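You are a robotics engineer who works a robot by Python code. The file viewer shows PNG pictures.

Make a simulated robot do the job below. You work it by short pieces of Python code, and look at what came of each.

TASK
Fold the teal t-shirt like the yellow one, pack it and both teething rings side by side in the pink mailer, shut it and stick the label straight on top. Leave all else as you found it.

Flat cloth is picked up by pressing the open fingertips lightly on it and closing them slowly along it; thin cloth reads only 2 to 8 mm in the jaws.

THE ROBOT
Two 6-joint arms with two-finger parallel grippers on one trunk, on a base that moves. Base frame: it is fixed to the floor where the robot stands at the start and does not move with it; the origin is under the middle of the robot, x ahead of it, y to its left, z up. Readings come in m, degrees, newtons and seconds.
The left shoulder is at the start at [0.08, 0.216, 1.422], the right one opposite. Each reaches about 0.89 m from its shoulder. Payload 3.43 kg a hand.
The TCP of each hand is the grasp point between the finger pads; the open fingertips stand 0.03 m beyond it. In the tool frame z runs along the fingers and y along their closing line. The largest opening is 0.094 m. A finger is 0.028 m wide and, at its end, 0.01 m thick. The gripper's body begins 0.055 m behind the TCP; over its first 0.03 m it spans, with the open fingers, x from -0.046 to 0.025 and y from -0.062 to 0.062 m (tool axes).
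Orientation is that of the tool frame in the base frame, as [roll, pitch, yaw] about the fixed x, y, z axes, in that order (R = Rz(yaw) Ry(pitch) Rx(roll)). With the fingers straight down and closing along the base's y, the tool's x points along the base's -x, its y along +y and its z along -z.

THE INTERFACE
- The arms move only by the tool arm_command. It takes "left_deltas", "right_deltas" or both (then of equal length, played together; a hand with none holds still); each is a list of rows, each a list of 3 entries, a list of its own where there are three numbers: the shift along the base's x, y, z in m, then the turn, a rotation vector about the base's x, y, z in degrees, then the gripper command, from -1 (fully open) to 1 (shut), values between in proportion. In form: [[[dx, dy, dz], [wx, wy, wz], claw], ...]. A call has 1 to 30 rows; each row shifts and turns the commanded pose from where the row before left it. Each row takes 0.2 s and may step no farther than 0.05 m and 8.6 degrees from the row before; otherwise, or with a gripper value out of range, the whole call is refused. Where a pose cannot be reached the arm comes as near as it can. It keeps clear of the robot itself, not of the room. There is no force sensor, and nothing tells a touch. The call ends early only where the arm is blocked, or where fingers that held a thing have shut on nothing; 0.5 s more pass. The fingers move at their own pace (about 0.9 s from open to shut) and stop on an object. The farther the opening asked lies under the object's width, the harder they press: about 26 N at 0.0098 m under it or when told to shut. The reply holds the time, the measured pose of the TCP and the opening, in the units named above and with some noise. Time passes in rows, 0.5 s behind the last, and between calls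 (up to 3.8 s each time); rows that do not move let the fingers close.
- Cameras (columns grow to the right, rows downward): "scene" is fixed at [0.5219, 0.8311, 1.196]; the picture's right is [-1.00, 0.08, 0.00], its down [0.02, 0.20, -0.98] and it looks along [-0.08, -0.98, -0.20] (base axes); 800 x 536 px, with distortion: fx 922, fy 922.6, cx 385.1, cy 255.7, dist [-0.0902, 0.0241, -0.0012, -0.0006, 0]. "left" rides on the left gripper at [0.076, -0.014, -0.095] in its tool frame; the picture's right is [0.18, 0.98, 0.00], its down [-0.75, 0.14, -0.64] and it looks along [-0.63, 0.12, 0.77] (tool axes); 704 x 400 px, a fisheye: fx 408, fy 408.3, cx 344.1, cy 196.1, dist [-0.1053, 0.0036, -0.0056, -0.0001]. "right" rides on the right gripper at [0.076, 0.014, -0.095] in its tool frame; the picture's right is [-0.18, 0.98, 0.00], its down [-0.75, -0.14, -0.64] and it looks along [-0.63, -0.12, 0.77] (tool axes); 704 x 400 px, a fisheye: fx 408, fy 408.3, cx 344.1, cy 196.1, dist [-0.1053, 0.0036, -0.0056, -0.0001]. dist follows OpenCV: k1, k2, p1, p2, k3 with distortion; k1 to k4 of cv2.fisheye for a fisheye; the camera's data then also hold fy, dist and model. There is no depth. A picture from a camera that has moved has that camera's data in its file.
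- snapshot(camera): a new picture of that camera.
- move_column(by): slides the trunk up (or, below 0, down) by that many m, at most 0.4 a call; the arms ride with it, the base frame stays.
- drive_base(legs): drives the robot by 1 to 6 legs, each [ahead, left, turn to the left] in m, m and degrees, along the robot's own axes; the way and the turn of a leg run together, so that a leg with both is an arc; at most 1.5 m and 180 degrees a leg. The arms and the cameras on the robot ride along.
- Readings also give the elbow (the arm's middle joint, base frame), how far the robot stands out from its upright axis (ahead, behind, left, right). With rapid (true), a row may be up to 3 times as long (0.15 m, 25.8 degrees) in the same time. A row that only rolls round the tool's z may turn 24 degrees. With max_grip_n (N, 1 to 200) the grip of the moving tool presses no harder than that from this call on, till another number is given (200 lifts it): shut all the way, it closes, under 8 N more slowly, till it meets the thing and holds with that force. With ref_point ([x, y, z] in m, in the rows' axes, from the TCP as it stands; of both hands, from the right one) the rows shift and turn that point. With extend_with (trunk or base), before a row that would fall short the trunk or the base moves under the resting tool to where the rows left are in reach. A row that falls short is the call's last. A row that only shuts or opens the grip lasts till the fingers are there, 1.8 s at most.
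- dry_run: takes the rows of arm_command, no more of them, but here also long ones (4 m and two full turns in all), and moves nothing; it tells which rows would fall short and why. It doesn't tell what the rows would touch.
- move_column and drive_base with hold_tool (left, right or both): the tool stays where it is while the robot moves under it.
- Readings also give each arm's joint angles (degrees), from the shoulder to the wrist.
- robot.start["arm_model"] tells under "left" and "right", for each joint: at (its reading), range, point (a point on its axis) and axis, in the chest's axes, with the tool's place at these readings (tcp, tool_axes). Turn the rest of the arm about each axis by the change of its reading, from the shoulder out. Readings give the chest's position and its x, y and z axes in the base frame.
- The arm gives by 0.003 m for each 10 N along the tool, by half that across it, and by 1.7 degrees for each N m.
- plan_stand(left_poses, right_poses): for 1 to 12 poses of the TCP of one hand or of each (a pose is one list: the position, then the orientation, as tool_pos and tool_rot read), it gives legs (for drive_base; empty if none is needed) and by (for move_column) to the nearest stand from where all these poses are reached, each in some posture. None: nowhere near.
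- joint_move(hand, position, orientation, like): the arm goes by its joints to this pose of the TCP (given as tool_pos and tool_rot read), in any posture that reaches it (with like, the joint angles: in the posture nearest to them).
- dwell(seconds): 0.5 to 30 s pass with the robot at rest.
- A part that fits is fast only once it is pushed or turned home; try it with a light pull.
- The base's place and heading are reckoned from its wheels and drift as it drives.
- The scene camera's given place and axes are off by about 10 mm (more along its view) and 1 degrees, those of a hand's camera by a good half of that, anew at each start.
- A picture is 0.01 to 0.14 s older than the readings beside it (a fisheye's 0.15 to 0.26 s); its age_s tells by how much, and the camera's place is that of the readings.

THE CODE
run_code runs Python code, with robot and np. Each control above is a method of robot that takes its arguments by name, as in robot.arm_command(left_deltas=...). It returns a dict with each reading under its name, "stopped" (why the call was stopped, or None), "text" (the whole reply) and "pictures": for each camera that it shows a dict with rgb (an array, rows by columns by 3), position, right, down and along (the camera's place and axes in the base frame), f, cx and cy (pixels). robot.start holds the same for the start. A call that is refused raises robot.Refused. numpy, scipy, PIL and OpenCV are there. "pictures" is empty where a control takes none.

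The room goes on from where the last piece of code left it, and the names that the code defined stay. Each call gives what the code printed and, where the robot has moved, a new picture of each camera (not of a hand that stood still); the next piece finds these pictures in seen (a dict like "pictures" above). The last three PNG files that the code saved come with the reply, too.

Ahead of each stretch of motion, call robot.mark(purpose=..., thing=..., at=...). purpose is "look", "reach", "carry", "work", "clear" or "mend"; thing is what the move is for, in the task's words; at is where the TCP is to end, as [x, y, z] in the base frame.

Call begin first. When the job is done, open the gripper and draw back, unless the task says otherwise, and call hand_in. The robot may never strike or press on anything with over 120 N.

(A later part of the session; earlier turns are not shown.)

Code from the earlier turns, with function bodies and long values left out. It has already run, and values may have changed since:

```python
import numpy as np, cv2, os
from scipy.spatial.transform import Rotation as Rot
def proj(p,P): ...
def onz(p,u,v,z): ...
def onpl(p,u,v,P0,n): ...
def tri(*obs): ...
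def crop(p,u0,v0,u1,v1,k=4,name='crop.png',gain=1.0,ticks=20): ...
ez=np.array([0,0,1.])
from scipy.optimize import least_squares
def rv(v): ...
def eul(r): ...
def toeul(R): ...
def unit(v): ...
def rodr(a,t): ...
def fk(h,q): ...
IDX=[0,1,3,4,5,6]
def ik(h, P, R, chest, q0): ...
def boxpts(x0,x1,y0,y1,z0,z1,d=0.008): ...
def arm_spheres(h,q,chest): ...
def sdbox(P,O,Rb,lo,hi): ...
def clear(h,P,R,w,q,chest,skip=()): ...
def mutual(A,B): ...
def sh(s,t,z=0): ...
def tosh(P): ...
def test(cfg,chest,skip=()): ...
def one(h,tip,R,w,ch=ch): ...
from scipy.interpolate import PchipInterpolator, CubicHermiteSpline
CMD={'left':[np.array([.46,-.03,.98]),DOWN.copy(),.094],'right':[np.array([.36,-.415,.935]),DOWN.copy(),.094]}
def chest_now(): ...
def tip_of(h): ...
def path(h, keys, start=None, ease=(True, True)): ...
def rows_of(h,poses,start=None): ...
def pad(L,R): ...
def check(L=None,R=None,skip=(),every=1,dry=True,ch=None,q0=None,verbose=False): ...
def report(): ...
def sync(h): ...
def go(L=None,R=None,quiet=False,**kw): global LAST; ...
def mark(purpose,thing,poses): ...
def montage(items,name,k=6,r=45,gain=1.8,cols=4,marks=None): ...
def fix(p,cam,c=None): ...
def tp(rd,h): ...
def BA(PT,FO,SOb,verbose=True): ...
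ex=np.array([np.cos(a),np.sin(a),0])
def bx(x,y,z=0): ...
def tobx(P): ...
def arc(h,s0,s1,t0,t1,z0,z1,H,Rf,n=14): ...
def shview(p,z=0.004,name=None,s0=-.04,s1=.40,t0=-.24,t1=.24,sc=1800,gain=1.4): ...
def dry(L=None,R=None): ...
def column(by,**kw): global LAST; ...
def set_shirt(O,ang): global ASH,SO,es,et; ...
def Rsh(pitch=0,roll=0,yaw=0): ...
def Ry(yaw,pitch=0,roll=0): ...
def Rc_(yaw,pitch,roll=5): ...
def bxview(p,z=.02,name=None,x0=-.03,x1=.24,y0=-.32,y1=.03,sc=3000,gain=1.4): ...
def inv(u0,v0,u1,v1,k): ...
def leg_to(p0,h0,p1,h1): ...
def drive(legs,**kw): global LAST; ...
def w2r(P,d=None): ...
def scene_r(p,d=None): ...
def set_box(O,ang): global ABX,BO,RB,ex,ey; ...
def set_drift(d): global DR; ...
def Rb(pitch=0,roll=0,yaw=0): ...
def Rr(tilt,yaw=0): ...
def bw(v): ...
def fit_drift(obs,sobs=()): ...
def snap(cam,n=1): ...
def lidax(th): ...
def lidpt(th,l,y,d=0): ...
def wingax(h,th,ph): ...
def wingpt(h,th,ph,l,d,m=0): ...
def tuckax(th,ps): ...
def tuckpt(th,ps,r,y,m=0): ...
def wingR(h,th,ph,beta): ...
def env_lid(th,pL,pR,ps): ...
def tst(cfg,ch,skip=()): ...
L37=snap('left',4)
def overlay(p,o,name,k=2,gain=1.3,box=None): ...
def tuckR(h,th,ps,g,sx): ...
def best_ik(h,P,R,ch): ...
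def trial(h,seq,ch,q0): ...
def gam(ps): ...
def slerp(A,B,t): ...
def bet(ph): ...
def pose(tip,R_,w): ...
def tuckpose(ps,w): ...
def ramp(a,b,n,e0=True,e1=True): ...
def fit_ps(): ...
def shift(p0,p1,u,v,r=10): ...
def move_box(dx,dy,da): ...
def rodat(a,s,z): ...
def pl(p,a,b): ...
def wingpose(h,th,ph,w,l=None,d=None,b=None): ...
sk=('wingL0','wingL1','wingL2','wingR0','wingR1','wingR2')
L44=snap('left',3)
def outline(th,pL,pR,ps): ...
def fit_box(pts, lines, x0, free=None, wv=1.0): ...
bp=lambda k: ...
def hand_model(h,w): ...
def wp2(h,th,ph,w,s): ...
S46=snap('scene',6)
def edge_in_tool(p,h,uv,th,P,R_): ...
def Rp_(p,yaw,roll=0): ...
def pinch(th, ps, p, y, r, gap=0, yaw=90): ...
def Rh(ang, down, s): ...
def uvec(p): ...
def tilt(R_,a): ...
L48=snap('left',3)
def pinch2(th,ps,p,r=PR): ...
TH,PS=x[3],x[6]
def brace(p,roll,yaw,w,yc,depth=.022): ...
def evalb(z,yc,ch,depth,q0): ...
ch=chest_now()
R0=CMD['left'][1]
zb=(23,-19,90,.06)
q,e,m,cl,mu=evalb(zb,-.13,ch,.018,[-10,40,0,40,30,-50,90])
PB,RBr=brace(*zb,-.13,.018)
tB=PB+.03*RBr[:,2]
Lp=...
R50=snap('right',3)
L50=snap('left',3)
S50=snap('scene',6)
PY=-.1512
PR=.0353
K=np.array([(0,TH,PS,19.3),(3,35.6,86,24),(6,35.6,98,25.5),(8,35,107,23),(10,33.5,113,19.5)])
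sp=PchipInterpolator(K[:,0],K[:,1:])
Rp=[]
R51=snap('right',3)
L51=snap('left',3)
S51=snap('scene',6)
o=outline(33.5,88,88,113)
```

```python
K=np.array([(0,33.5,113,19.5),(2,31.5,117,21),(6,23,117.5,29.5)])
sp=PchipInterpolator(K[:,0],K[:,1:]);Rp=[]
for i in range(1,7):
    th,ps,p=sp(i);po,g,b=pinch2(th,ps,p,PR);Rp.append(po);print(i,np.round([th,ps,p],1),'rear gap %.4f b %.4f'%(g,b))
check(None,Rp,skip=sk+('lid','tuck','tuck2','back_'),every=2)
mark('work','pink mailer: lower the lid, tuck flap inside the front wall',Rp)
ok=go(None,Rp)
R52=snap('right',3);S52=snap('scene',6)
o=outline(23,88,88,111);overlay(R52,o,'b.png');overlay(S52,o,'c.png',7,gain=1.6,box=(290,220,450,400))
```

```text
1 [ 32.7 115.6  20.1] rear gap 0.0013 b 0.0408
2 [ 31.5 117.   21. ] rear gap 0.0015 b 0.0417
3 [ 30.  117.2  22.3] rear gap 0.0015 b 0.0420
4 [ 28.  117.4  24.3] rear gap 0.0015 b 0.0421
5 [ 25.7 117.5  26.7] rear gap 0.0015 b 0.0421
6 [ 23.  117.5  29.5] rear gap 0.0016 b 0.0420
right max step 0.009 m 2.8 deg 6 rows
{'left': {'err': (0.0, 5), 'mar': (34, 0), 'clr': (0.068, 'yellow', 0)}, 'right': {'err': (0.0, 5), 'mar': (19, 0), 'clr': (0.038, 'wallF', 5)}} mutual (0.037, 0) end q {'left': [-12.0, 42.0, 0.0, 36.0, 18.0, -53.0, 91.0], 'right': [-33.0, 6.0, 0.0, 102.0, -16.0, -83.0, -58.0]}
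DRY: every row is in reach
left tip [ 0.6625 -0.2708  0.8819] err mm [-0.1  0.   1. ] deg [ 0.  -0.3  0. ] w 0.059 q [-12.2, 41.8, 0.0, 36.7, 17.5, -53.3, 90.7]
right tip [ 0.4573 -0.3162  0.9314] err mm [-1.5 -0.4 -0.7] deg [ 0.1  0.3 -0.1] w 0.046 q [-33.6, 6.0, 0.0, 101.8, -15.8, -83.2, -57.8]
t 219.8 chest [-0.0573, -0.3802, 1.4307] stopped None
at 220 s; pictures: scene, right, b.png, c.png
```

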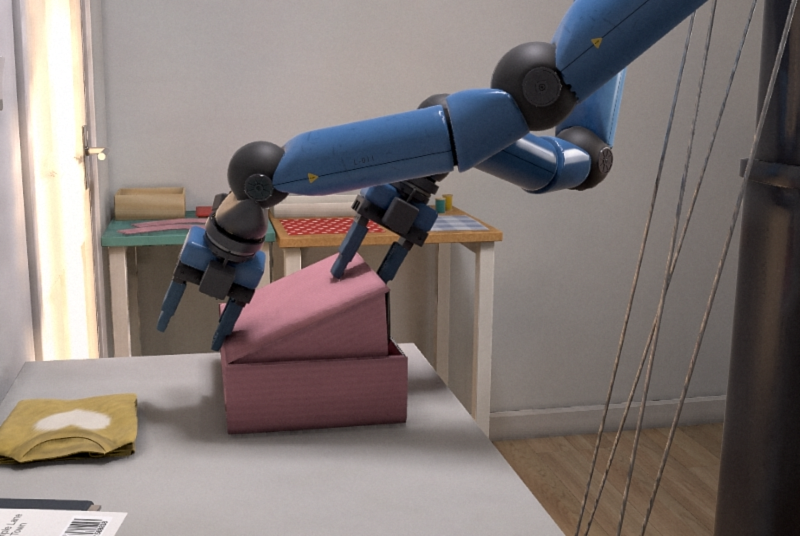

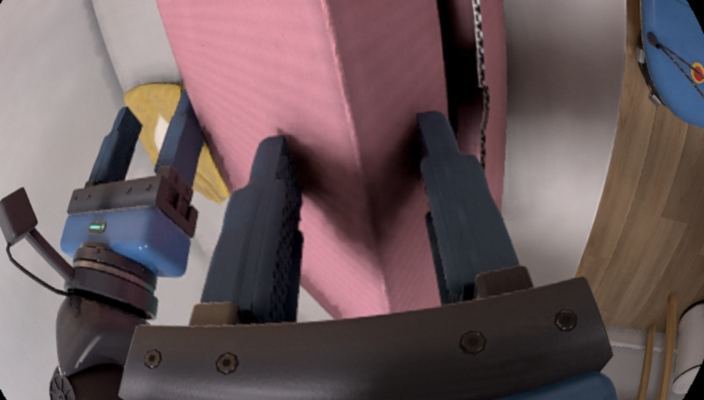

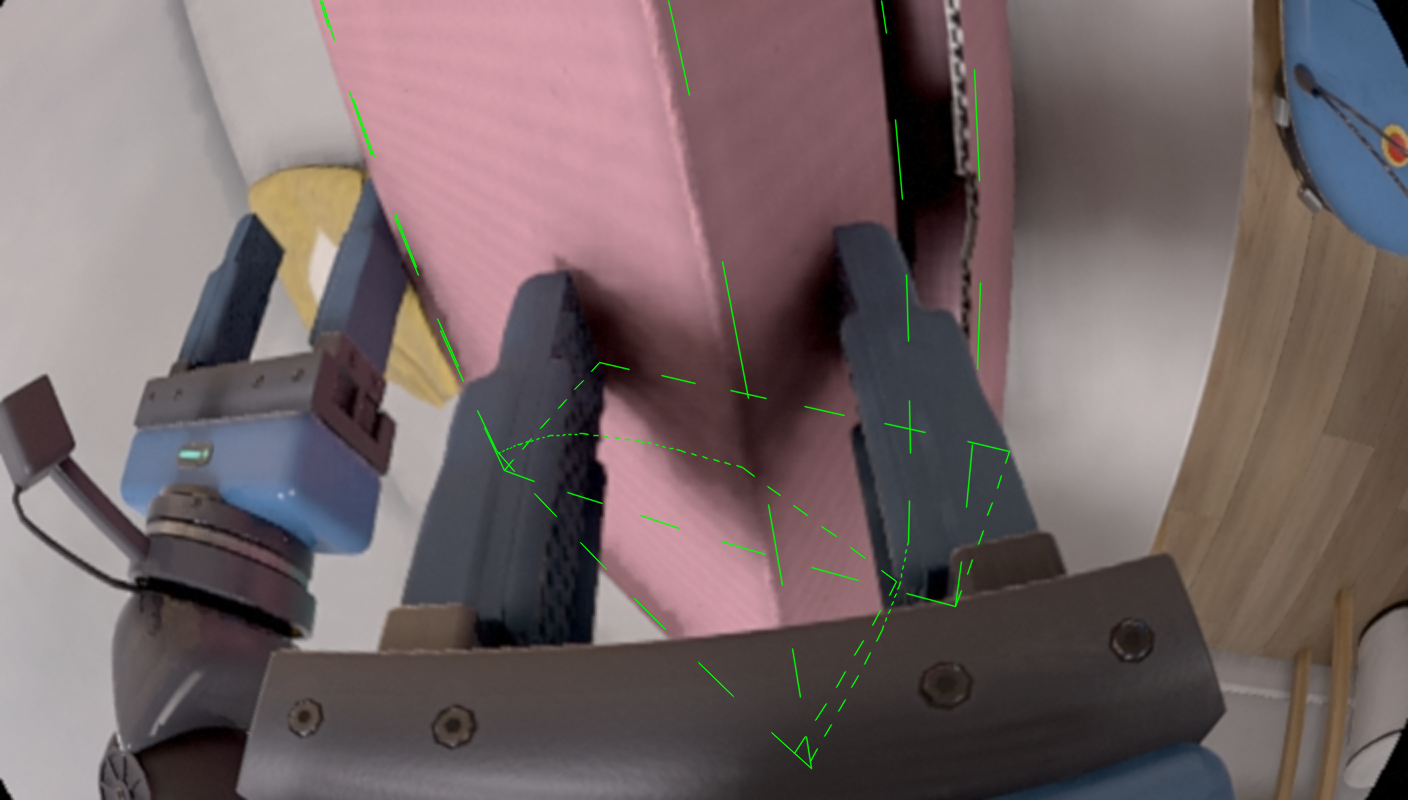

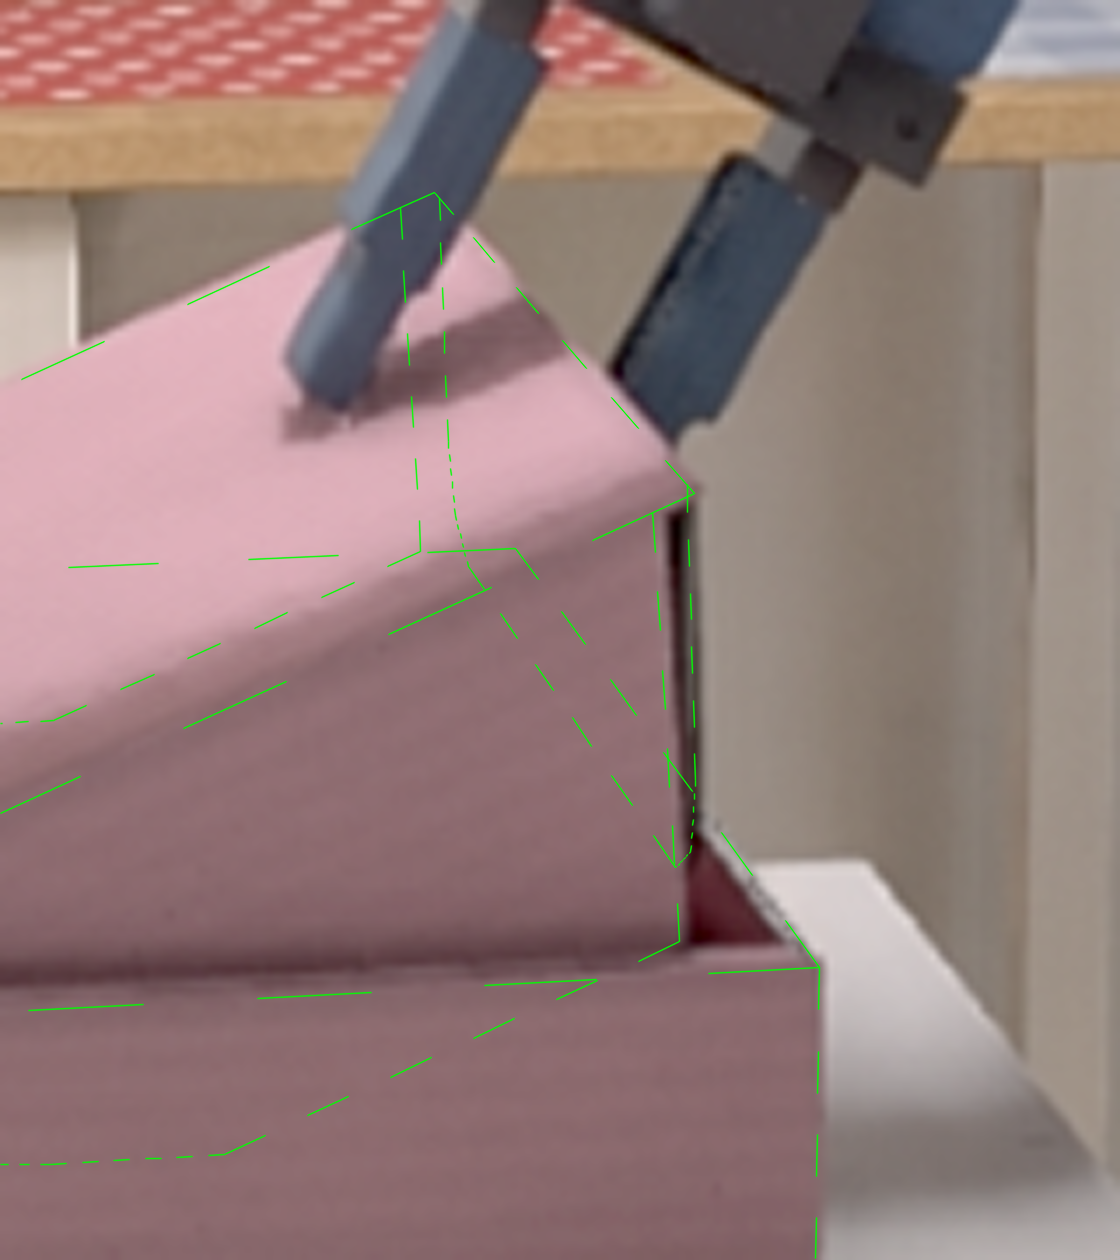

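```python
Rp=[pinch2(th,117.5,52.5-th,PR)[0] for th in(20.5,18,15.7)]
G=Rp[-1][0]+.03*Rp[-1][1][:,2]+uvec(52.5-15.7)*.023;lG=(G-lidpt(15.7,0,PY))@lidax(15.7)[0];print(lG,-(G-lidpt(15.7,0,PY))@lidax(15.7)[1])
for th,p,w,wc in((14,32,.052,.062),(12,26,.060,.068),(9.3,19,.067,.068),(6.3,13,.068,.068),(3.5,8.5,.068,.068),(1.3,6,.068,.068),(0,5,.068,.068),(-.3,5,.068,.068)):
    G=lidpt(th,lG+.002,PY,-.002);Rp.append(pose(G-uvec(p)*w/2,Rp_(p,90),wc))
check(None,Rp,skip=sk+('lid','tuck','tuck2','back_'),verbose=True)
```

```text
0.15718694951594514 0.003908772206913566
right max step 0.009 m 7.0 deg 11 rows
0 right [-34.   4.   0. 102. -18. -79. -56.] 0.0 wallF 0.029
1 right [-35.   3.   0. 101. -20. -76. -54.] 0.0 wallF 0.021
2 right [-36.   1.   0. 101. -22. -72. -53.] 0.0 wallF 0.013
3 right [-35.   3.   0. 100. -18. -76. -54.] 0.0 wallF 0.008
4 right [-34.   5.   0.  99. -14. -82. -57.] 0.0 wallF 0.012
5 right [-32.   7.   0.  97. -10. -88. -59.] 0.0 wallF 0.019
6 right [-31.  10.   0.  93.  -7. -92. -60.] 0.0 wallF 0.022
7 right [-30.  13.   0.  90.  -4. -95. -61.] 0.0 wallF 0.024
8 right [-29.  14.   0.  87.  -3. -96. -61.] 0.0 wallF 0.024
9 right [-29.  14.   0.  86.  -2. -96. -61.] 0.0 wallF 0.024
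10 right [-29.  14.   0.  86.  -2. -96. -61.] 0.0 wallF 0.024
{'left': {'err': (0.0, 10), 'mar': (34, 0), 'clr': (0.068, 'yellow', 0)}, 'right': {'err': (0.0, 10), 'mar': (19, 8), 'clr': (0.008, 'wallF', 3)}} mutual (0.048, 9) end q {'left': [-12.0, 42.0, 0.0, 36.0, 18.0, -53.0, 91.0], 'right': [-29.0, 14.0, 0.0, 86.0, -2.0, -96.0, -61.0]}
DRY: every row is in reach
at 220 s; pictures: scene
```

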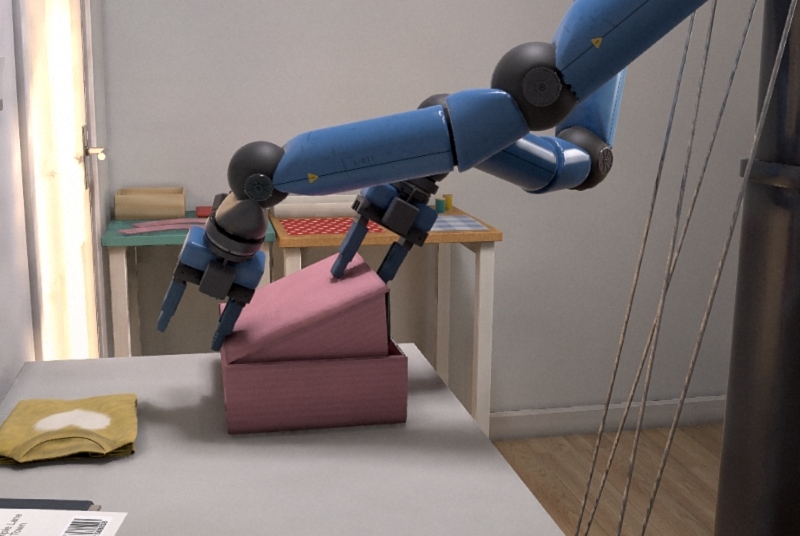

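```python
mark('work','pink mailer: press the lid shut',Rp)
ok=go(None,Rp)
R53=snap('right',3);L53=snap('left',3);S53=snap('scene',6)
o=outline(0,88,88,90)[:2];overlay(R53,o,'b.png');overlay(S53,o,'c.png',5,gain=1.6,box=(190,230,450,450))
```

```text
left tip [ 0.662  -0.2707  0.8805] err mm [-0.5  0.1 -0.3] deg [ 0. -0.  0.] w 0.0596 q [-12.1, 41.7, 0.0, 36.7, 17.5, -53.5, 90.7]
right tip [ 0.4294 -0.3193  0.8769] err mm [0.1 0.2 0.2] deg [-0.1  0.1  0.1] w 0.0683 q [-28.9, 14.4, 0.0, 86.2, -2.5, -96.3, -61.4]
t 222.1 chest [-0.0565, -0.3802, 1.4307] stopped None
at 222 s; pictures: scene, right, b.png, c.png
```

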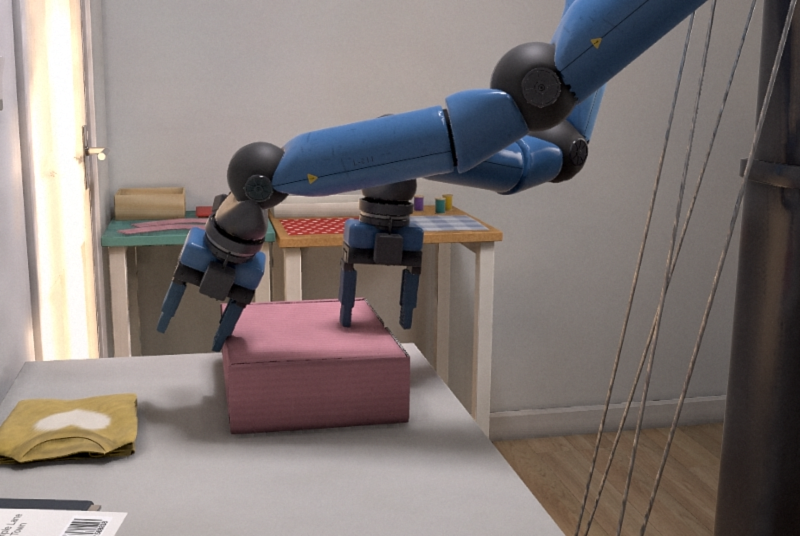

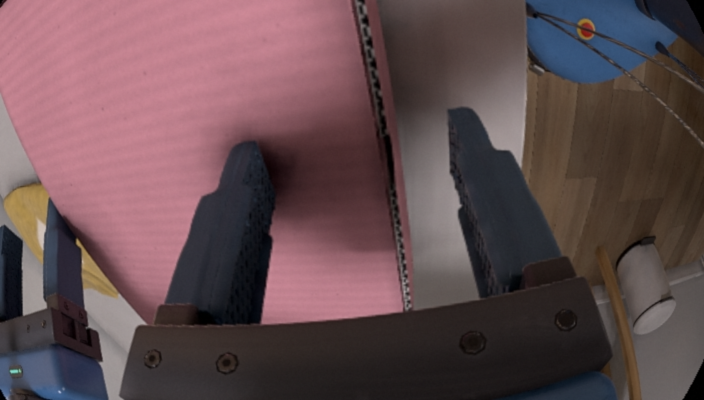

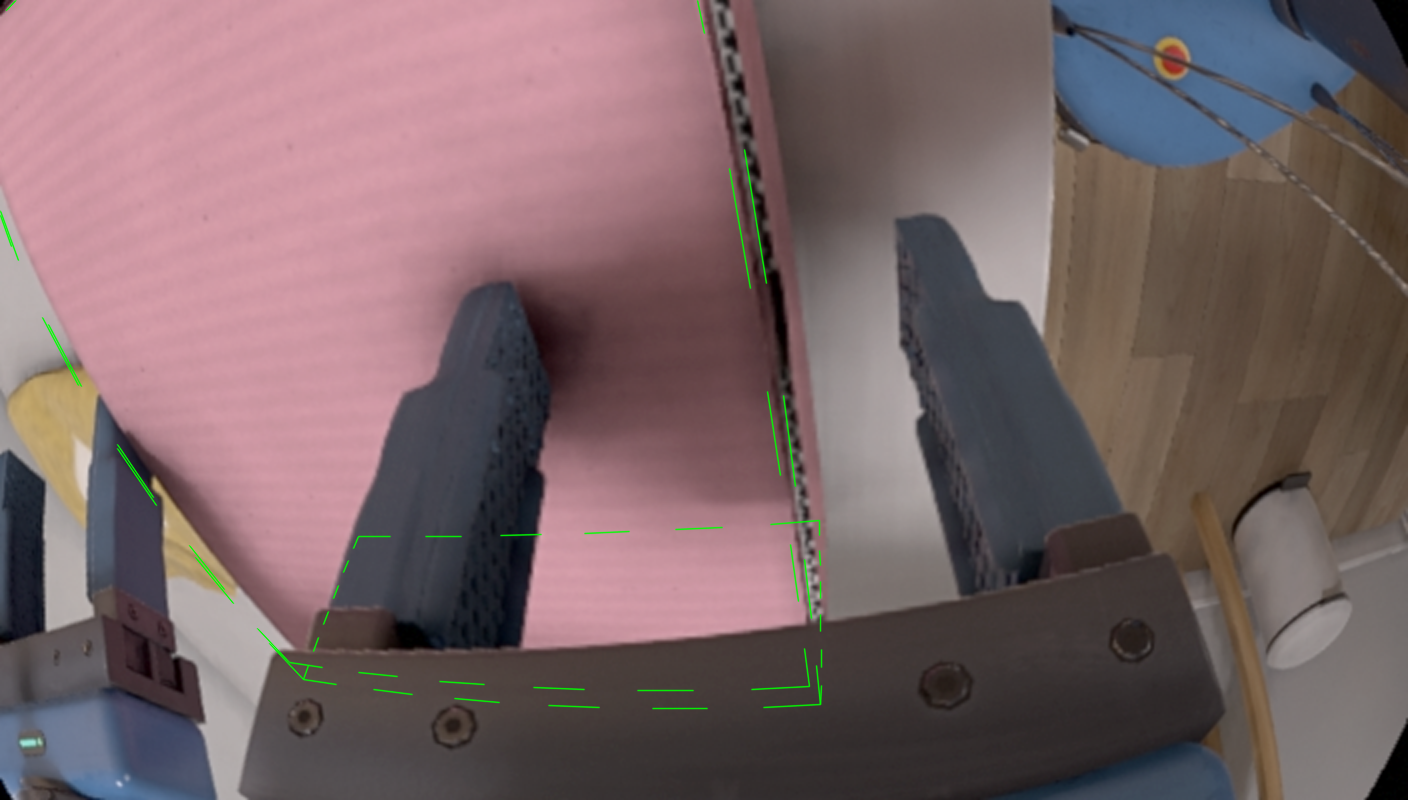

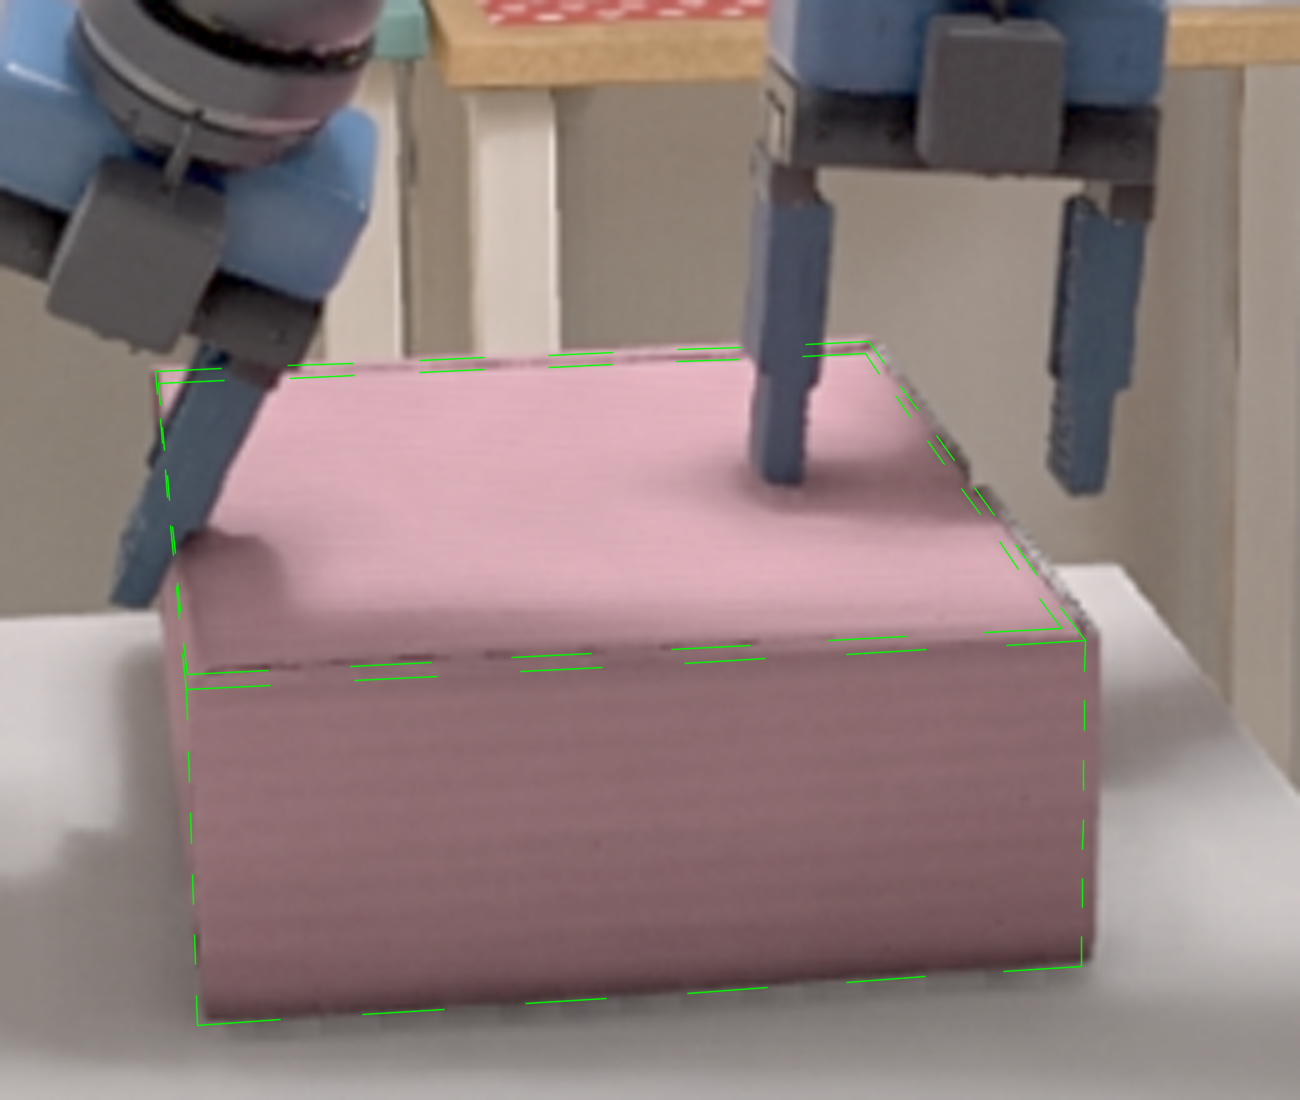

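```python
LO=[(L37,(-1,-1),(648.2,70.8)),(L37,(-1,1),(682.3,58.9)),(L37,(1,-1),(640.4,116.9)),(L37,(1,1),(672.4,103.4)),
    (L44,(-1,-1),(620.6,113.1)),(L44,(-1,1),(640.7,131.6)),(L44,(1,-1),(553.1,114.4)),(L44,(1,1),(579.3,130.1)),(S46,(-1,-1),(127.3,512.2)),(L48,(-1,1),(505.5,121.3)),(L48,(1,-1),(421.5,107.5))]
def lab_corner(x,s): return np.array(x[:3])+rv([0,0,x[3]])@np.array([s[0]*x[4]/2,s[1]*x[5]/2,0])
def fit_label(LO,x0):
    s=least_squares(lambda x:np.ravel([proj(p,lab_corner(x,c))[0]-uv for p,c,uv in LO]),x0,x_scale=[.002,.002,.002,1,.002,.002]);print(s.x.round(4),s.fun.round(1));return s.x
LX=fit_label(LO,[.71,.22,.874,-5,.11,.08]);LANG=LX[3];LD=rv([0,0,LANG])[:,0];LC=LX[:3]-LD*LX[4]/2;print(LC,tobx(LC))
bar=tri([(L37,(640,83)),(S46,(100.3,504.6))]) if False else None
def pz(tip,R_): return [float(v) for v in tip-.03*R_[:,2]]+[float(v) for v in Rot.from_matrix(R_).as_euler('xyz',degrees=True)]
for dl in(0,10,20):
    g=pz(LC+.016*LD,Rh(LANG+dl,0,-1))
    for nm,lay in(('none',None),('portrait',pz(bx(.058,-.144,.098),Rh(ABX+dl,8,-1))),('landscape',pz(bx(.1,-.075,.098),Rh(ABX-90+dl,8,-1)))):
        r=robot.plan_stand(left_poses=[g]+([lay] if lay else []))
        print(dl,nm,r['text'][:230].replace('\n',' | ') if isinstance(r,dict) else r)
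```

```text
[ 0.7072  0.2193  0.8753 -4.7033  0.1142  0.0732] [ 0.9  0.5 -0.6  0.1  0.8 -0.6 -0.6 -0.3  0.6  0.9  0.3 -1.2  0.4  0.4
  0.8 -1.3 -0.7 -0.7  1.2 -0.  -2.4 -0.6]
[0.65028617 0.22394532 0.875319  ] [0.2955 0.361  0.0753]
0 none legs: [[0.075, 0.075, 0.0]] | by: -0.3
0 portrait legs: [[0.075, 0.0, 0.0]] | by: -0.4
0 landscape legs: [[0.075, 0.075, 0.0]] | by: -0.3
10 none legs: [[0.075, 0.075, 0.0]] | by: -0.3
10 portrait legs: [[0.0, 0.075, 0.0]] | by: -0.4
10 landscape legs: [[0.075, 0.075, 0.0]] | by: -0.3
20 none legs: [[0.075, 0.0, 0.0]] | by: -0.3
20 portrait legs: [] | by: -0.5
20 landscape legs: [[0.075, 0.0, 0.0]] | by: -0.3
at 222 s; pictures: scene
```

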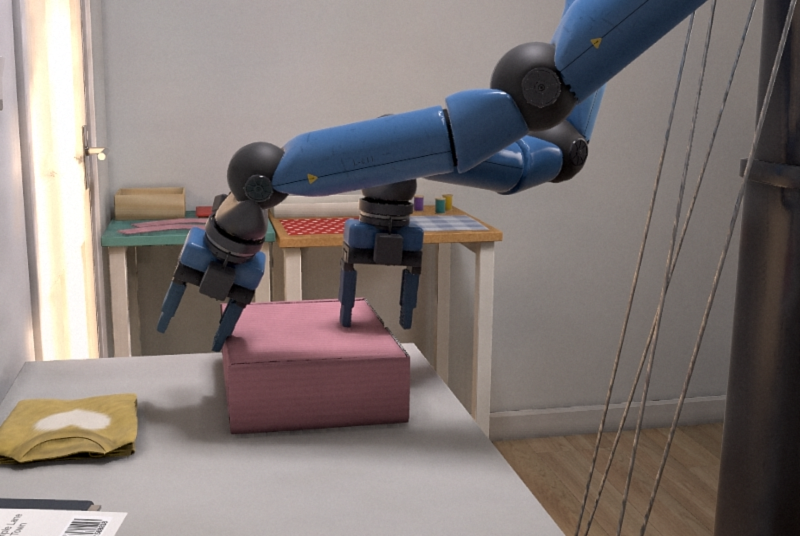

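```python
env_lid(0,88,88,90);c0=chest_now()
def show(h,nm,tip,R_,ch,w=.03,neg=True,skip=()):
    P=tip-.03*R_[:,2];o=best_ik(h,P,R_,ch);o=[a for a in o if (a[0][5]<0)==neg]
    if not o: print('   ',nm,'-');return
    q,m=o[0];c,S=clear(h,P,R_,w,q,ch,skip);ks=sorted(c,key=c.get)[:2];Rc=rv([0,0,ch[3]])
    el=Rc.T@(S[11,:3]-[ch[0],ch[1],0]);wr=Rc.T@(S[29,:3]-[ch[0],ch[1],0])
    print('   ',nm,q[IDX].round(0).astype(int).tolist(),'m%.0f'%m,{k:round(float(c[k]),3) for k in ks},'elbow',el.round(2),'wrist',wr.round(2))
for cz in(1.27,1.22,1.17,1.12):
    ch=(c0[0],c0[1],cz,c0[3]);print(cz)
    for dl in(0,10,20,30):
        show('left',f'grip{dl}',LC+.016*LD,Rh(LANG+dl,0,-1),ch,skip=('label',))
    for dl in(0,20):
        show('left',f'land{dl}',bx(.1,-.075,.098),Rh(ABX-90+dl,8,-1),ch,w=0)
        show('left',f'port{dl}',bx(.058,-.144,.098),Rh(ABX+dl,8,-1),ch,w=0)
```

```text
1.27
    grip0 -
    grip10 -
    grip20 [28, 39, 33, 131, -27, -44] m31 {'printer': 0.013, 'table': 0.013} elbow [0.31 0.34 1.01] wrist [0.56 0.47 0.88]
    grip30 [24, 35, 39, 159, -17, -69] m5 {'printer': 0.011, 'table': 0.013} elbow [0.3  0.31 1.  ] wrist [0.57 0.43 0.88]
    land0 [10, 26, 66, 82, -101, 0] m14 {'lid': 0.007, 'wallL': 0.013} elbow [0.27 0.25 0.96] wrist [0.58 0.31 0.93]
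    port0 [-43, -8, 109, -68, -46, 156] m16 {'lid': 0.007, 'wallF': 0.012} elbow [0.07 0.22 0.91] wrist [0.31 0.01 0.93]
    land20 [11, 12, 86, 81, -82, 9] m33 {'wallL': 0.0, 'lid': 0.007} elbow [0.19 0.24 0.92] wrist [0.5  0.29 0.93]
    port20 [-50, 3, 97, -78, -72, 166] m6 {'lid': 0.007, 'wallF': 0.012} elbow [0.12 0.17 0.91] wrist [ 0.32 -0.07  0.93]
1.22
    grip0 [35, 54, 12, 110, -51, -31] m10 {'table': 0.013, 'printer': 0.018} elbow [0.34 0.4  1.04] wrist [0.56 0.56 0.88]
    grip10 [32, 39, 42, 103, -35, -16] m40 {'table': 0.013, 'printer': 0.016} elbow [0.3  0.35 0.96] wrist [0.56 0.52 0.88]
    grip20 [28, 34, 51, 103, -21, -14] m49 {'printer': 0.013, 'table': 0.013} elbow [0.28 0.33 0.94] wrist [0.56 0.47 0.88]
    grip30 [24, 32, 55, 119, -7, -29] m45 {'printer': 0.011, 'table': 0.013} elbow [0.28 0.31 0.93] wrist [0.57 0.43 0.88]
    land0 [10, 26, 75, 84, -102, 9] m13 {'lid': 0.007, 'wallL': 0.013} elbow [0.27 0.25 0.91] wrist [0.58 0.31 0.93]
    port0 [-43, -6, 117, -60, -50, 145] m27 {'lid': 0.007, 'wallF': 0.012} elbow [0.08 0.22 0.86] wrist [0.31 0.01 0.93]
    land20 [11, 12, 94, 80, -84, 18] m31 {'wallL': 0.0, 'lid': 0.007} elbow [0.19 0.24 0.87] wrist [0.5  0.29 0.93]
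    port20 [-50, 4, 105, -75, -74, 157] m15 {'lid': 0.007, 'wallF': 0.012} elbow [0.12 0.17 0.86] wrist [ 0.32 -0.07  0.93]
1.17
    grip0 [35, 43, 43, 93, -47, -5] m41 {'table': 0.013, 'printer': 0.018} elbow [0.31 0.37 0.93] wrist [0.56 0.56 0.88]
    grip10 [32, 37, 56, 87, -34, 4] m54 {'table': 0.013, 'printer': 0.016} elbow [0.29 0.35 0.9 ] wrist [0.56 0.52 0.88]
    grip20 [28, 32, 63, 77, -21, 14] m61 {'printer': 0.013, 'table': 0.013} elbow [0.28 0.32 0.88] wrist [0.56 0.47 0.88]
    grip30 [24, 31, 66, 44, -9, 47] m64 {'table': 0.011, 'printer': 0.011} elbow [0.28 0.3  0.88] wrist [0.57 0.43 0.88]
    land0 [10, 27, 82, 86, -103, 18] m12 {'lid': 0.007, 'wallL': 0.013} elbow [0.27 0.25 0.86] wrist [0.58 0.31 0.93]
    port0 [-43, -4, 123, -54, -56, 136] m24 {'lid': 0.007, 'wallF': 0.012} elbow [0.09 0.21 0.81] wrist [0.31 0.01 0.93]
    land20 [11, 14, 101, 79, -85, 26] m30 {'wallL': 0.0, 'lid': 0.007} elbow [0.2  0.24 0.83] wrist [0.5  0.29 0.93]
    port20 [-50, 6, 112, -73, -77, 149] m23 {'lid': 0.007, 'wallF': 0.012} elbow [0.13 0.16 0.81] wrist [ 0.32 -0.07  0.93]
1.12
    grip0 [35, 42, 54, 84, -47, 9] m52 {'table': 0.006, 'printer': 0.018} elbow [0.3  0.37 0.88] wrist [0.56 0.56 0.88]
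    grip10 [32, 36, 65, 74, -36, 19] m63 {'table': -0.007, 'printer': 0.016} elbow [0.29 0.35 0.85] wrist [0.56 0.52 0.88]
    grip20 [28, 33, 71, 57, -24, 35] m69 {'table': -0.014, 'printer': 0.013} elbow [0.28 0.32 0.84] wrist [0.56 0.47 0.88]
    grip30 [24, 31, 74, 22, -16, 69] m72 {'table': -0.018, 'printer': 0.011} elbow [0.28 0.31 0.83] wrist [0.57 0.43 0.88]
    land0 [10, 29, 87, 87, -103, 26] m12 {'table': -0.012, 'lid': 0.007} elbow [0.29 0.25 0.82] wrist [0.58 0.31 0.93]
    port0 [-43, 0, 129, -50, -62, 127] m18 {'lid': 0.007, 'wallF': 0.012} elbow [0.11 0.19 0.76] wrist [0.31 0.01 0.93]
    land20 [11, 17, 106, 78, -87, 35] m28 {'wallL': 0.0, 'lid': 0.007} elbow [0.22 0.24 0.79] wrist [0.5  0.29 0.93]
    port20 [-50, 10, 117, -71, -79, 140] m30 {'lid': 0.007, 'wallF': 0.012} elbow [0.14 0.14 0.77] wrist [ 0.32 -0.07  0.93]
at 222 s; pictures: none, as the robot has not moved
```

```python
CZ=1.19;ch=(c0[0],c0[1],CZ,c0[3])
show('left','grip',LC+.016*LD,Rh(LANG,0,-1),ch,skip=('label',));show('left','lay',bx(.058,-.144,.098),Rh(ABX,8,-1),ch,w=0)
for xx in(.14,.06):
  for p,ro in((0,35),(0,45),(10,35),(20,35),(20,25),(30,30),(40,20)):
    show('right',f'x{xx} p{p} r{ro}',bx(xx,-.144,.09),Rp_(p,90,ro),ch,w=0,skip=('tuck','tuck2'))
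for cz in(1.43,1.3,CZ):
    print(cz);chh=(c0[0],c0[1],cz,c0[3])
    show('right','wait',bx(.10,-.26,.14),Rp_(25,90,38),chh,w=0)
    for dn in(30,20):
        show('left',f'wait{dn}',bx(.17,.27,.15),Rh(LANG,dn,-1),chh,w=.03)
```

```text
grip [35, 45, 36, 98, -48, -12] m34 {'table': 0.013, 'printer': 0.018} elbow [0.31 0.38 0.96] wrist [0.56 0.56 0.88]
    lay [-43, -5, 121, -57, -53, 139] m26 {'lid': 0.007, 'wallF': 0.012} elbow [0.08 0.21 0.83] wrist [0.31 0.01 0.93]
    x0.14 p0 r35 [-9, 40, 83, 38, -112, -62] m3 {'lid': 0.002, 'wallF': 0.047} elbow [ 0.34 -0.17  0.94] wrist [ 0.62 -0.13  1.08]
    x0.14 p0 r45 [-6, 38, 83, 47, -107, -64] m8 {'lid': 0.0, 'wallR': 0.028} elbow [ 0.33 -0.19  0.93] wrist [ 0.62 -0.16  1.06]
    x0.14 p10 r35 [-10, 35, 92, 35, -108, -67] m7 {'lid': 0.0, 'wallF': 0.048} elbow [ 0.32 -0.18  0.92] wrist [ 0.59 -0.13  1.08]
    x0.14 p20 r35 [-10, 30, 100, 32, -102, -71] m13 {'lid': -0.001, 'wallR': 0.042} elbow [ 0.29 -0.18  0.9 ] wrist [ 0.55 -0.13  1.07]
    x0.14 p20 r25 [-15, 32, 100, 20, -106, -70] m9 {'lid': 0.001, 'back_': 0.049} elbow [ 0.3  -0.16  0.9 ] wrist [ 0.55 -0.09  1.09]
    x0.14 p30 r30 [-13, 26, 107, 23, -96, -75] m19 {'lid': -0.001, 'wallR': 0.044} elbow [ 0.27 -0.17  0.88] wrist [ 0.52 -0.11  1.07]
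    x0.14 p40 r20 [-20, 22, 112, 7, -90, -75] m25 {'lid': -0.0, 'wallF': 0.05} elbow [ 0.24 -0.16  0.87] wrist [ 0.48 -0.07  1.06]
    x0.06 p0 r35 [-11, 29, 103, 40, -119, -55] m-4 {'lid': 0.002, 'wallF': 0.047} elbow [ 0.29 -0.18  0.89] wrist [ 0.54 -0.13  1.08]
    x0.06 p0 r45 [-7, 27, 103, 49, -113, -56] m2 {'lid': 0.0, 'wallR': 0.028} elbow [ 0.27 -0.19  0.88] wrist [ 0.54 -0.16  1.06]
    x0.06 p10 r35 [-12, 25, 111, 36, -114, -60] m1 {'lid': 0.0, 'wallF': 0.046} elbow [ 0.26 -0.18  0.88] wrist [ 0.51 -0.13  1.08]
    x0.06 p20 r35 [-12, 20, 117, 31, -107, -66] m8 {'lid': -0.001, 'wallR': 0.042} elbow [ 0.24 -0.18  0.86] wrist [ 0.47 -0.13  1.07]
    x0.06 p20 r25 [-18, 23, 117, 19, -112, -65] m3 {'lid': 0.001, 'wallF': 0.044} elbow [ 0.25 -0.16  0.87] wrist [ 0.47 -0.09  1.09]
    x0.06 p30 r30 [-16, 16, 123, 21, -101, -70] m14 {'lid': -0.001, 'wallF': 0.04} elbow [ 0.21 -0.18  0.85] wrist [ 0.44 -0.11  1.07]
    x0.06 p40 r20 [-24, 12, 127, 4, -95, -71] m20 {'lid': -0.0, 'wallF': 0.036} elbow [ 0.18 -0.17  0.84] wrist [ 0.4  -0.07  1.06]
1.43
    wait [5, 11, 91, 40, -83, -102] m32 {'lid': 0.048, 'wingR0': 0.05} elbow [ 0.18 -0.23  1.08] wrist [ 0.5  -0.25  1.11]
    wait30 [33, 15, 78, 49, -54, 29] m61 {'table': 0.139, 'label': 0.142} elbow [0.19 0.29 1.09] wrist [0.45 0.46 1.07]
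    wait20 [35, 13, 73, 66, -49, 14] m66 {'table': 0.121, 'label': 0.139} elbow [0.18 0.28 1.09] wrist [0.44 0.47 1.03]
1.3
    wait [5, 16, 107, 41, -99, -88] m16 {'lid': 0.048, 'wingR0': 0.05} elbow [ 0.22 -0.23  0.96] wrist [ 0.5  -0.25  1.11]
    wait30 [33, 17, 98, 41, -70, 47] m45 {'table': 0.139, 'label': 0.142} elbow [0.2  0.29 0.97] wrist [0.45 0.46 1.07]
    wait20 [35, 14, 96, 52, -61, 38] m51 {'table': 0.121, 'label': 0.139} elbow [0.18 0.29 0.96] wrist [0.44 0.47 1.03]
1.19
    wait [5, 27, 115, 44, -113, -76] m2 {'lid': 0.048, 'wingR0': 0.05} elbow [ 0.27 -0.23  0.88] wrist [ 0.5  -0.25  1.11]
    wait30 [33, 25, 108, 38, -84, 58] m31 {'table': 0.097, 'label': 0.142} elbow [0.24 0.32 0.88] wrist [0.45 0.46 1.07]
    wait20 [35, 21, 108, 46, -73, 53] m39 {'table': 0.095, 'label': 0.139} elbow [0.21 0.31 0.86] wrist [0.44 0.47 1.03]
at 222 s; pictures: none, as the robot has not moved
```

```python
def Rpress(psi,lean): return rv([0,0,psi])@Rp_(lean,90)
RWt=Rpress(42,46);tWt=bx(.085,-.25,.125)
RLw=Rh(LANG,18,-1);tLw=LC-.105*LD+.05*ez
for cz in(1.43,CZ):
    chh=(c0[0],c0[1],cz,c0[3]);show('right','wait',tWt,RWt,chh,w=0);show('left','wait',tLw,RLw,chh)
chh=(c0[0],c0[1],CZ,c0[3])
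for xx in(.14,.10,.06): show('right',f'press{xx}',bx(xx,-.144,.088),RWt,chh,w=0)
def cam_at(p_ref,h,ref_pose,tip,R_):
    P0,R0=ref_pose;q=dict(p_ref);P=tip-.03*R_[:,2];Rrel=R_@R0.T
    q['position']=P+Rrel@(p_ref['position']-P0)
    for k in('right','down','along'): q[k]=Rrel@p_ref[k]
    return q
cv_=cam_at(L53,'left',CMD['left'][:2],tLw,RLw);print([proj(cv_,lab_corner(LX,c))[0].round().tolist() for c in((-1,-1),(-1,1),(1,-1),(1,1))])
t0=tip_of('left');R0=CMD['left'][1];t1=tip_of('right');R1=CMD['right'][1]
print(np.degrees(Rot.from_matrix(RLw@R0.T).magnitude()),np.degrees(Rot.from_matrix(RWt@R1.T).magnitude()),tobx(tLw))
Lp=path('left',[(3,t0-.03*R0[:,2]+.007*ex,R0,None),(9,bx(.235,.04,.15),slerp(R0,RLw,.38),.03),(19,tLw,RLw,.03)])
Rp=path('right',[(3,t1+.022*ez,slerp(R1,RWt,.06),None),(13,tWt,RWt,.02)])
check(Lp,Rp,verbose=True,every=2)
```

```text
wait [0, 0, 100, 31, -66, -135] m37 {'lid': 0.038, 'wingR2': 0.04} elbow [ 0.12 -0.22  1.07] wrist [ 0.44 -0.21  1.09]
    wait [44, 37, 28, 86, -52, -18] m26 {'table': 0.093, 'label': 0.115} elbow [0.26 0.39 1.16] wrist [0.46 0.58 1.  ]
    wait [0, 17, 127, 29, -104, -114] m11 {'lid': 0.038, 'wingR2': 0.04} elbow [ 0.22 -0.21  0.85] wrist [ 0.44 -0.21  1.09]
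    wait [44, 31, 84, 57, -69, 36] m46 {'table': 0.09, 'label': 0.115} elbow [0.24 0.37 0.9 ] wrist [0.46 0.58 1.  ]
    press0.14 [-15, 22, 110, 19, -89, -110] m26 {'lid': 0.001, 'tuck': 0.047} elbow [ 0.24 -0.17  0.87] wrist [ 0.49 -0.11  1.05]
    press0.1 [-16, 17, 118, 18, -92, -108] m23 {'lid': 0.001, 'wallF': 0.024} elbow [ 0.21 -0.18  0.85] wrist [ 0.45 -0.11  1.05]
    press0.06 [-18, 12, 126, 17, -94, -106] m21 {'lid': 0.001, 'wallF': 0.023} elbow [ 0.18 -0.18  0.84] wrist [ 0.41 -0.11  1.05]
[[386.0, -11.0], [360.0, 98.0], [331.0, -40.0], [316.0, 38.0]]
50.29248525721103 58.038016102804974 [0.1927 0.3824 0.1253]
left max step 0.042 m 4.2 deg 19 rows
right max step 0.018 m 7.1 deg 19 rows
0 left [-12.  41.   0.  39.  17. -55.  91.] 0.0 back_ 0.002
0 right [-29.  14.   0.  87.  -2. -97. -62.] 0.0 lid 0.006
2 left [-11.  38.   0.  48.  16. -61.  92.] 0.0 lid 0.009
2 right [-29.  13.   0.  92.  -3. -98. -64.] 0.0 lid 0.023
4 left [ -8.  33.   0.  60.  16. -65.  91.] 0.0 lid 0.027
4 right [-27.  10.   0.  97.  -2. -94. -70.] 0.0 wallF 0.024
6 left [ -3.  26.   0.  71.  17. -64.  84.] 0.0 lid 0.044
6 right [-23.   5.   0. 102.   1. -86. -83.] 0.0 lid 0.021
8 left [  4.  22.   0.  77.  22. -60.  74.] 0.0 back_ 0.064
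8 right [ -15.    1.    0.  104.    9.  -76. -101.] 0.0 lid 0.024
10 left [ 13.  19.   0.  78.  30. -55.  62.] 0.0 back_ 0.11
10 right [  -6.    0.    0.  103.   21.  -69. -121.] 0.0 lid 0.027
12 left [ 23.  18.   0.  74.  43. -51.  43.] 0.0 table 0.136
12 right [  -0.    0.    0.  100.   31.  -66. -135.] 0.0 lid 0.031
14 left [ 33.  22.   0.  63.  59. -49.  21.] 0.0 label 0.103
14 right [  -0.    0.    0.  100.   31.  -66. -135.] 0.0 lid 0.031
16 left [ 40.  29.   0.  47.  74. -50.  -0.] 0.0 table 0.103
16 right [  -0.    0.    0.  100.   31.  -66. -135.] 0.0 lid 0.031
18 left [ 44.  38.   0.  27.  86. -52. -18.] 0.0 table 0.093
18 right [  -0.    0.    0.  100.   31.  -66. -135.] 0.0 lid 0.031
{'left': {'err': (0.0, 18), 'mar': (25, 18), 'clr': (0.002, 'back_', 0)}, 'right': {'err': (0.0, 18), 'mar': (17, 2), 'clr': (0.006, 'lid', 0)}} mutual (0.05, 0) end q {'left': [44.0, 38.0, 0.0, 27.0, 86.0, -52.0, -18.0], 'right': [-0.0, 0.0, 0.0, 100.0, 31.0, -66.0, -135.0]}
DRY: every row is in reach
at 222 s; pictures: scene
```

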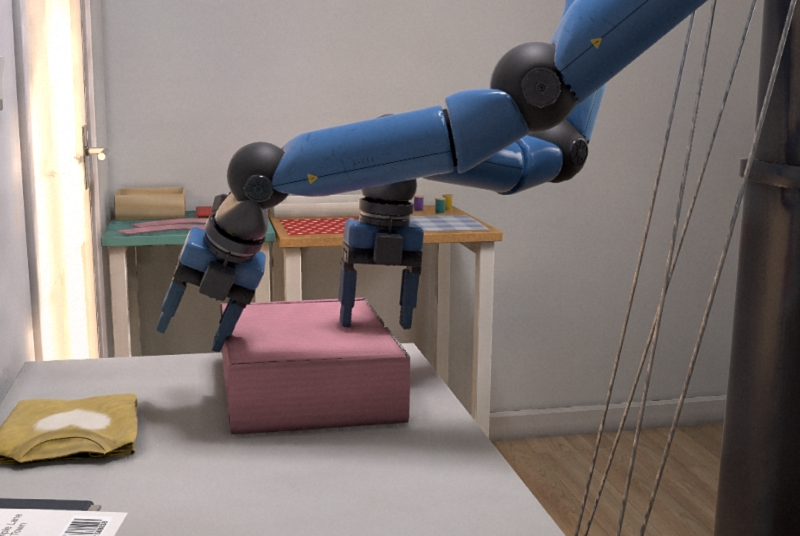

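```python
LN=np.cross(ez,LD);tLw=LC-.09*LD-.062*LN+.055*ez
cv_=cam_at(L53,'left',CMD['left'][:2],tLw,RLw);print([proj(cv_,lab_corner(LX,c))[0].round().tolist() for c in((-1,-1),(-1,1),(1,-1),(1,1))],tobx(tLw))
Lp=path('left',[(3,t0-.03*R0[:,2]+.007*ex,R0,None),(9,bx(.235,.04,.15),slerp(R0,RLw,.42),.03),(17,tLw,RLw,.03)])
Rp=path('right',[(3,t1+.022*ez,slerp(R1,RWt,.06),None),(14,tWt,RWt,.02)])
check(Lp,Rp,every=2)
mark('reach','label (left hand); right hand leaves the lid',Lp)
ok=go(Lp,Rp)
S54=snap('scene',6);L54=snap('left',4);R54=snap('right',4)
crop(S54,190,260,450,450,5,'c.png',1.4,20);crop(L54,220,0,480,160,5,'a.png',1.2,10)
```

```text
[[381.0, 94.0], [356.0, 190.0], [329.0, 32.0], [315.0, 107.0]] [0.1947 0.3186 0.1303]
left max step 0.043 m 4.6 deg 17 rows
right max step 0.016 m 6.4 deg 17 rows
{'left': {'err': (0.0, 16), 'mar': (37, 0), 'clr': (0.002, 'back_', 0)}, 'right': {'err': (0.0, 16), 'mar': (17, 2), 'clr': (0.006, 'lid', 0)}} mutual (0.05, 0) end q {'left': [38.0, 24.0, 0.0, 52.0, 78.0, -48.0, -3.0], 'right': [-0.0, 0.0, 0.0, 100.0, 31.0, -66.0, -135.0]}
DRY: every row is in reach
left tip [0.5552 0.1698 0.93  ] err mm [-0.3  0.2 -0.3] deg [-0.  0.  0.] w 0.0294 q [38.4, 24.1, 0.0, 52.0, 78.2, -48.4, -3.0]
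right tip [ 0.5165 -0.4082  0.9236] err mm [ 0.1  0.  -1.4] deg [-0.1 -0.1  0.1] w 0.0195 q [-0.5, 0.4, 0.0, 99.5, 31.5, -65.6, -135.7]
t 226.1 chest [-0.0561, -0.38, 1.4307] stopped None
at 226 s; pictures: scene, right, left, c.png, a.png
```

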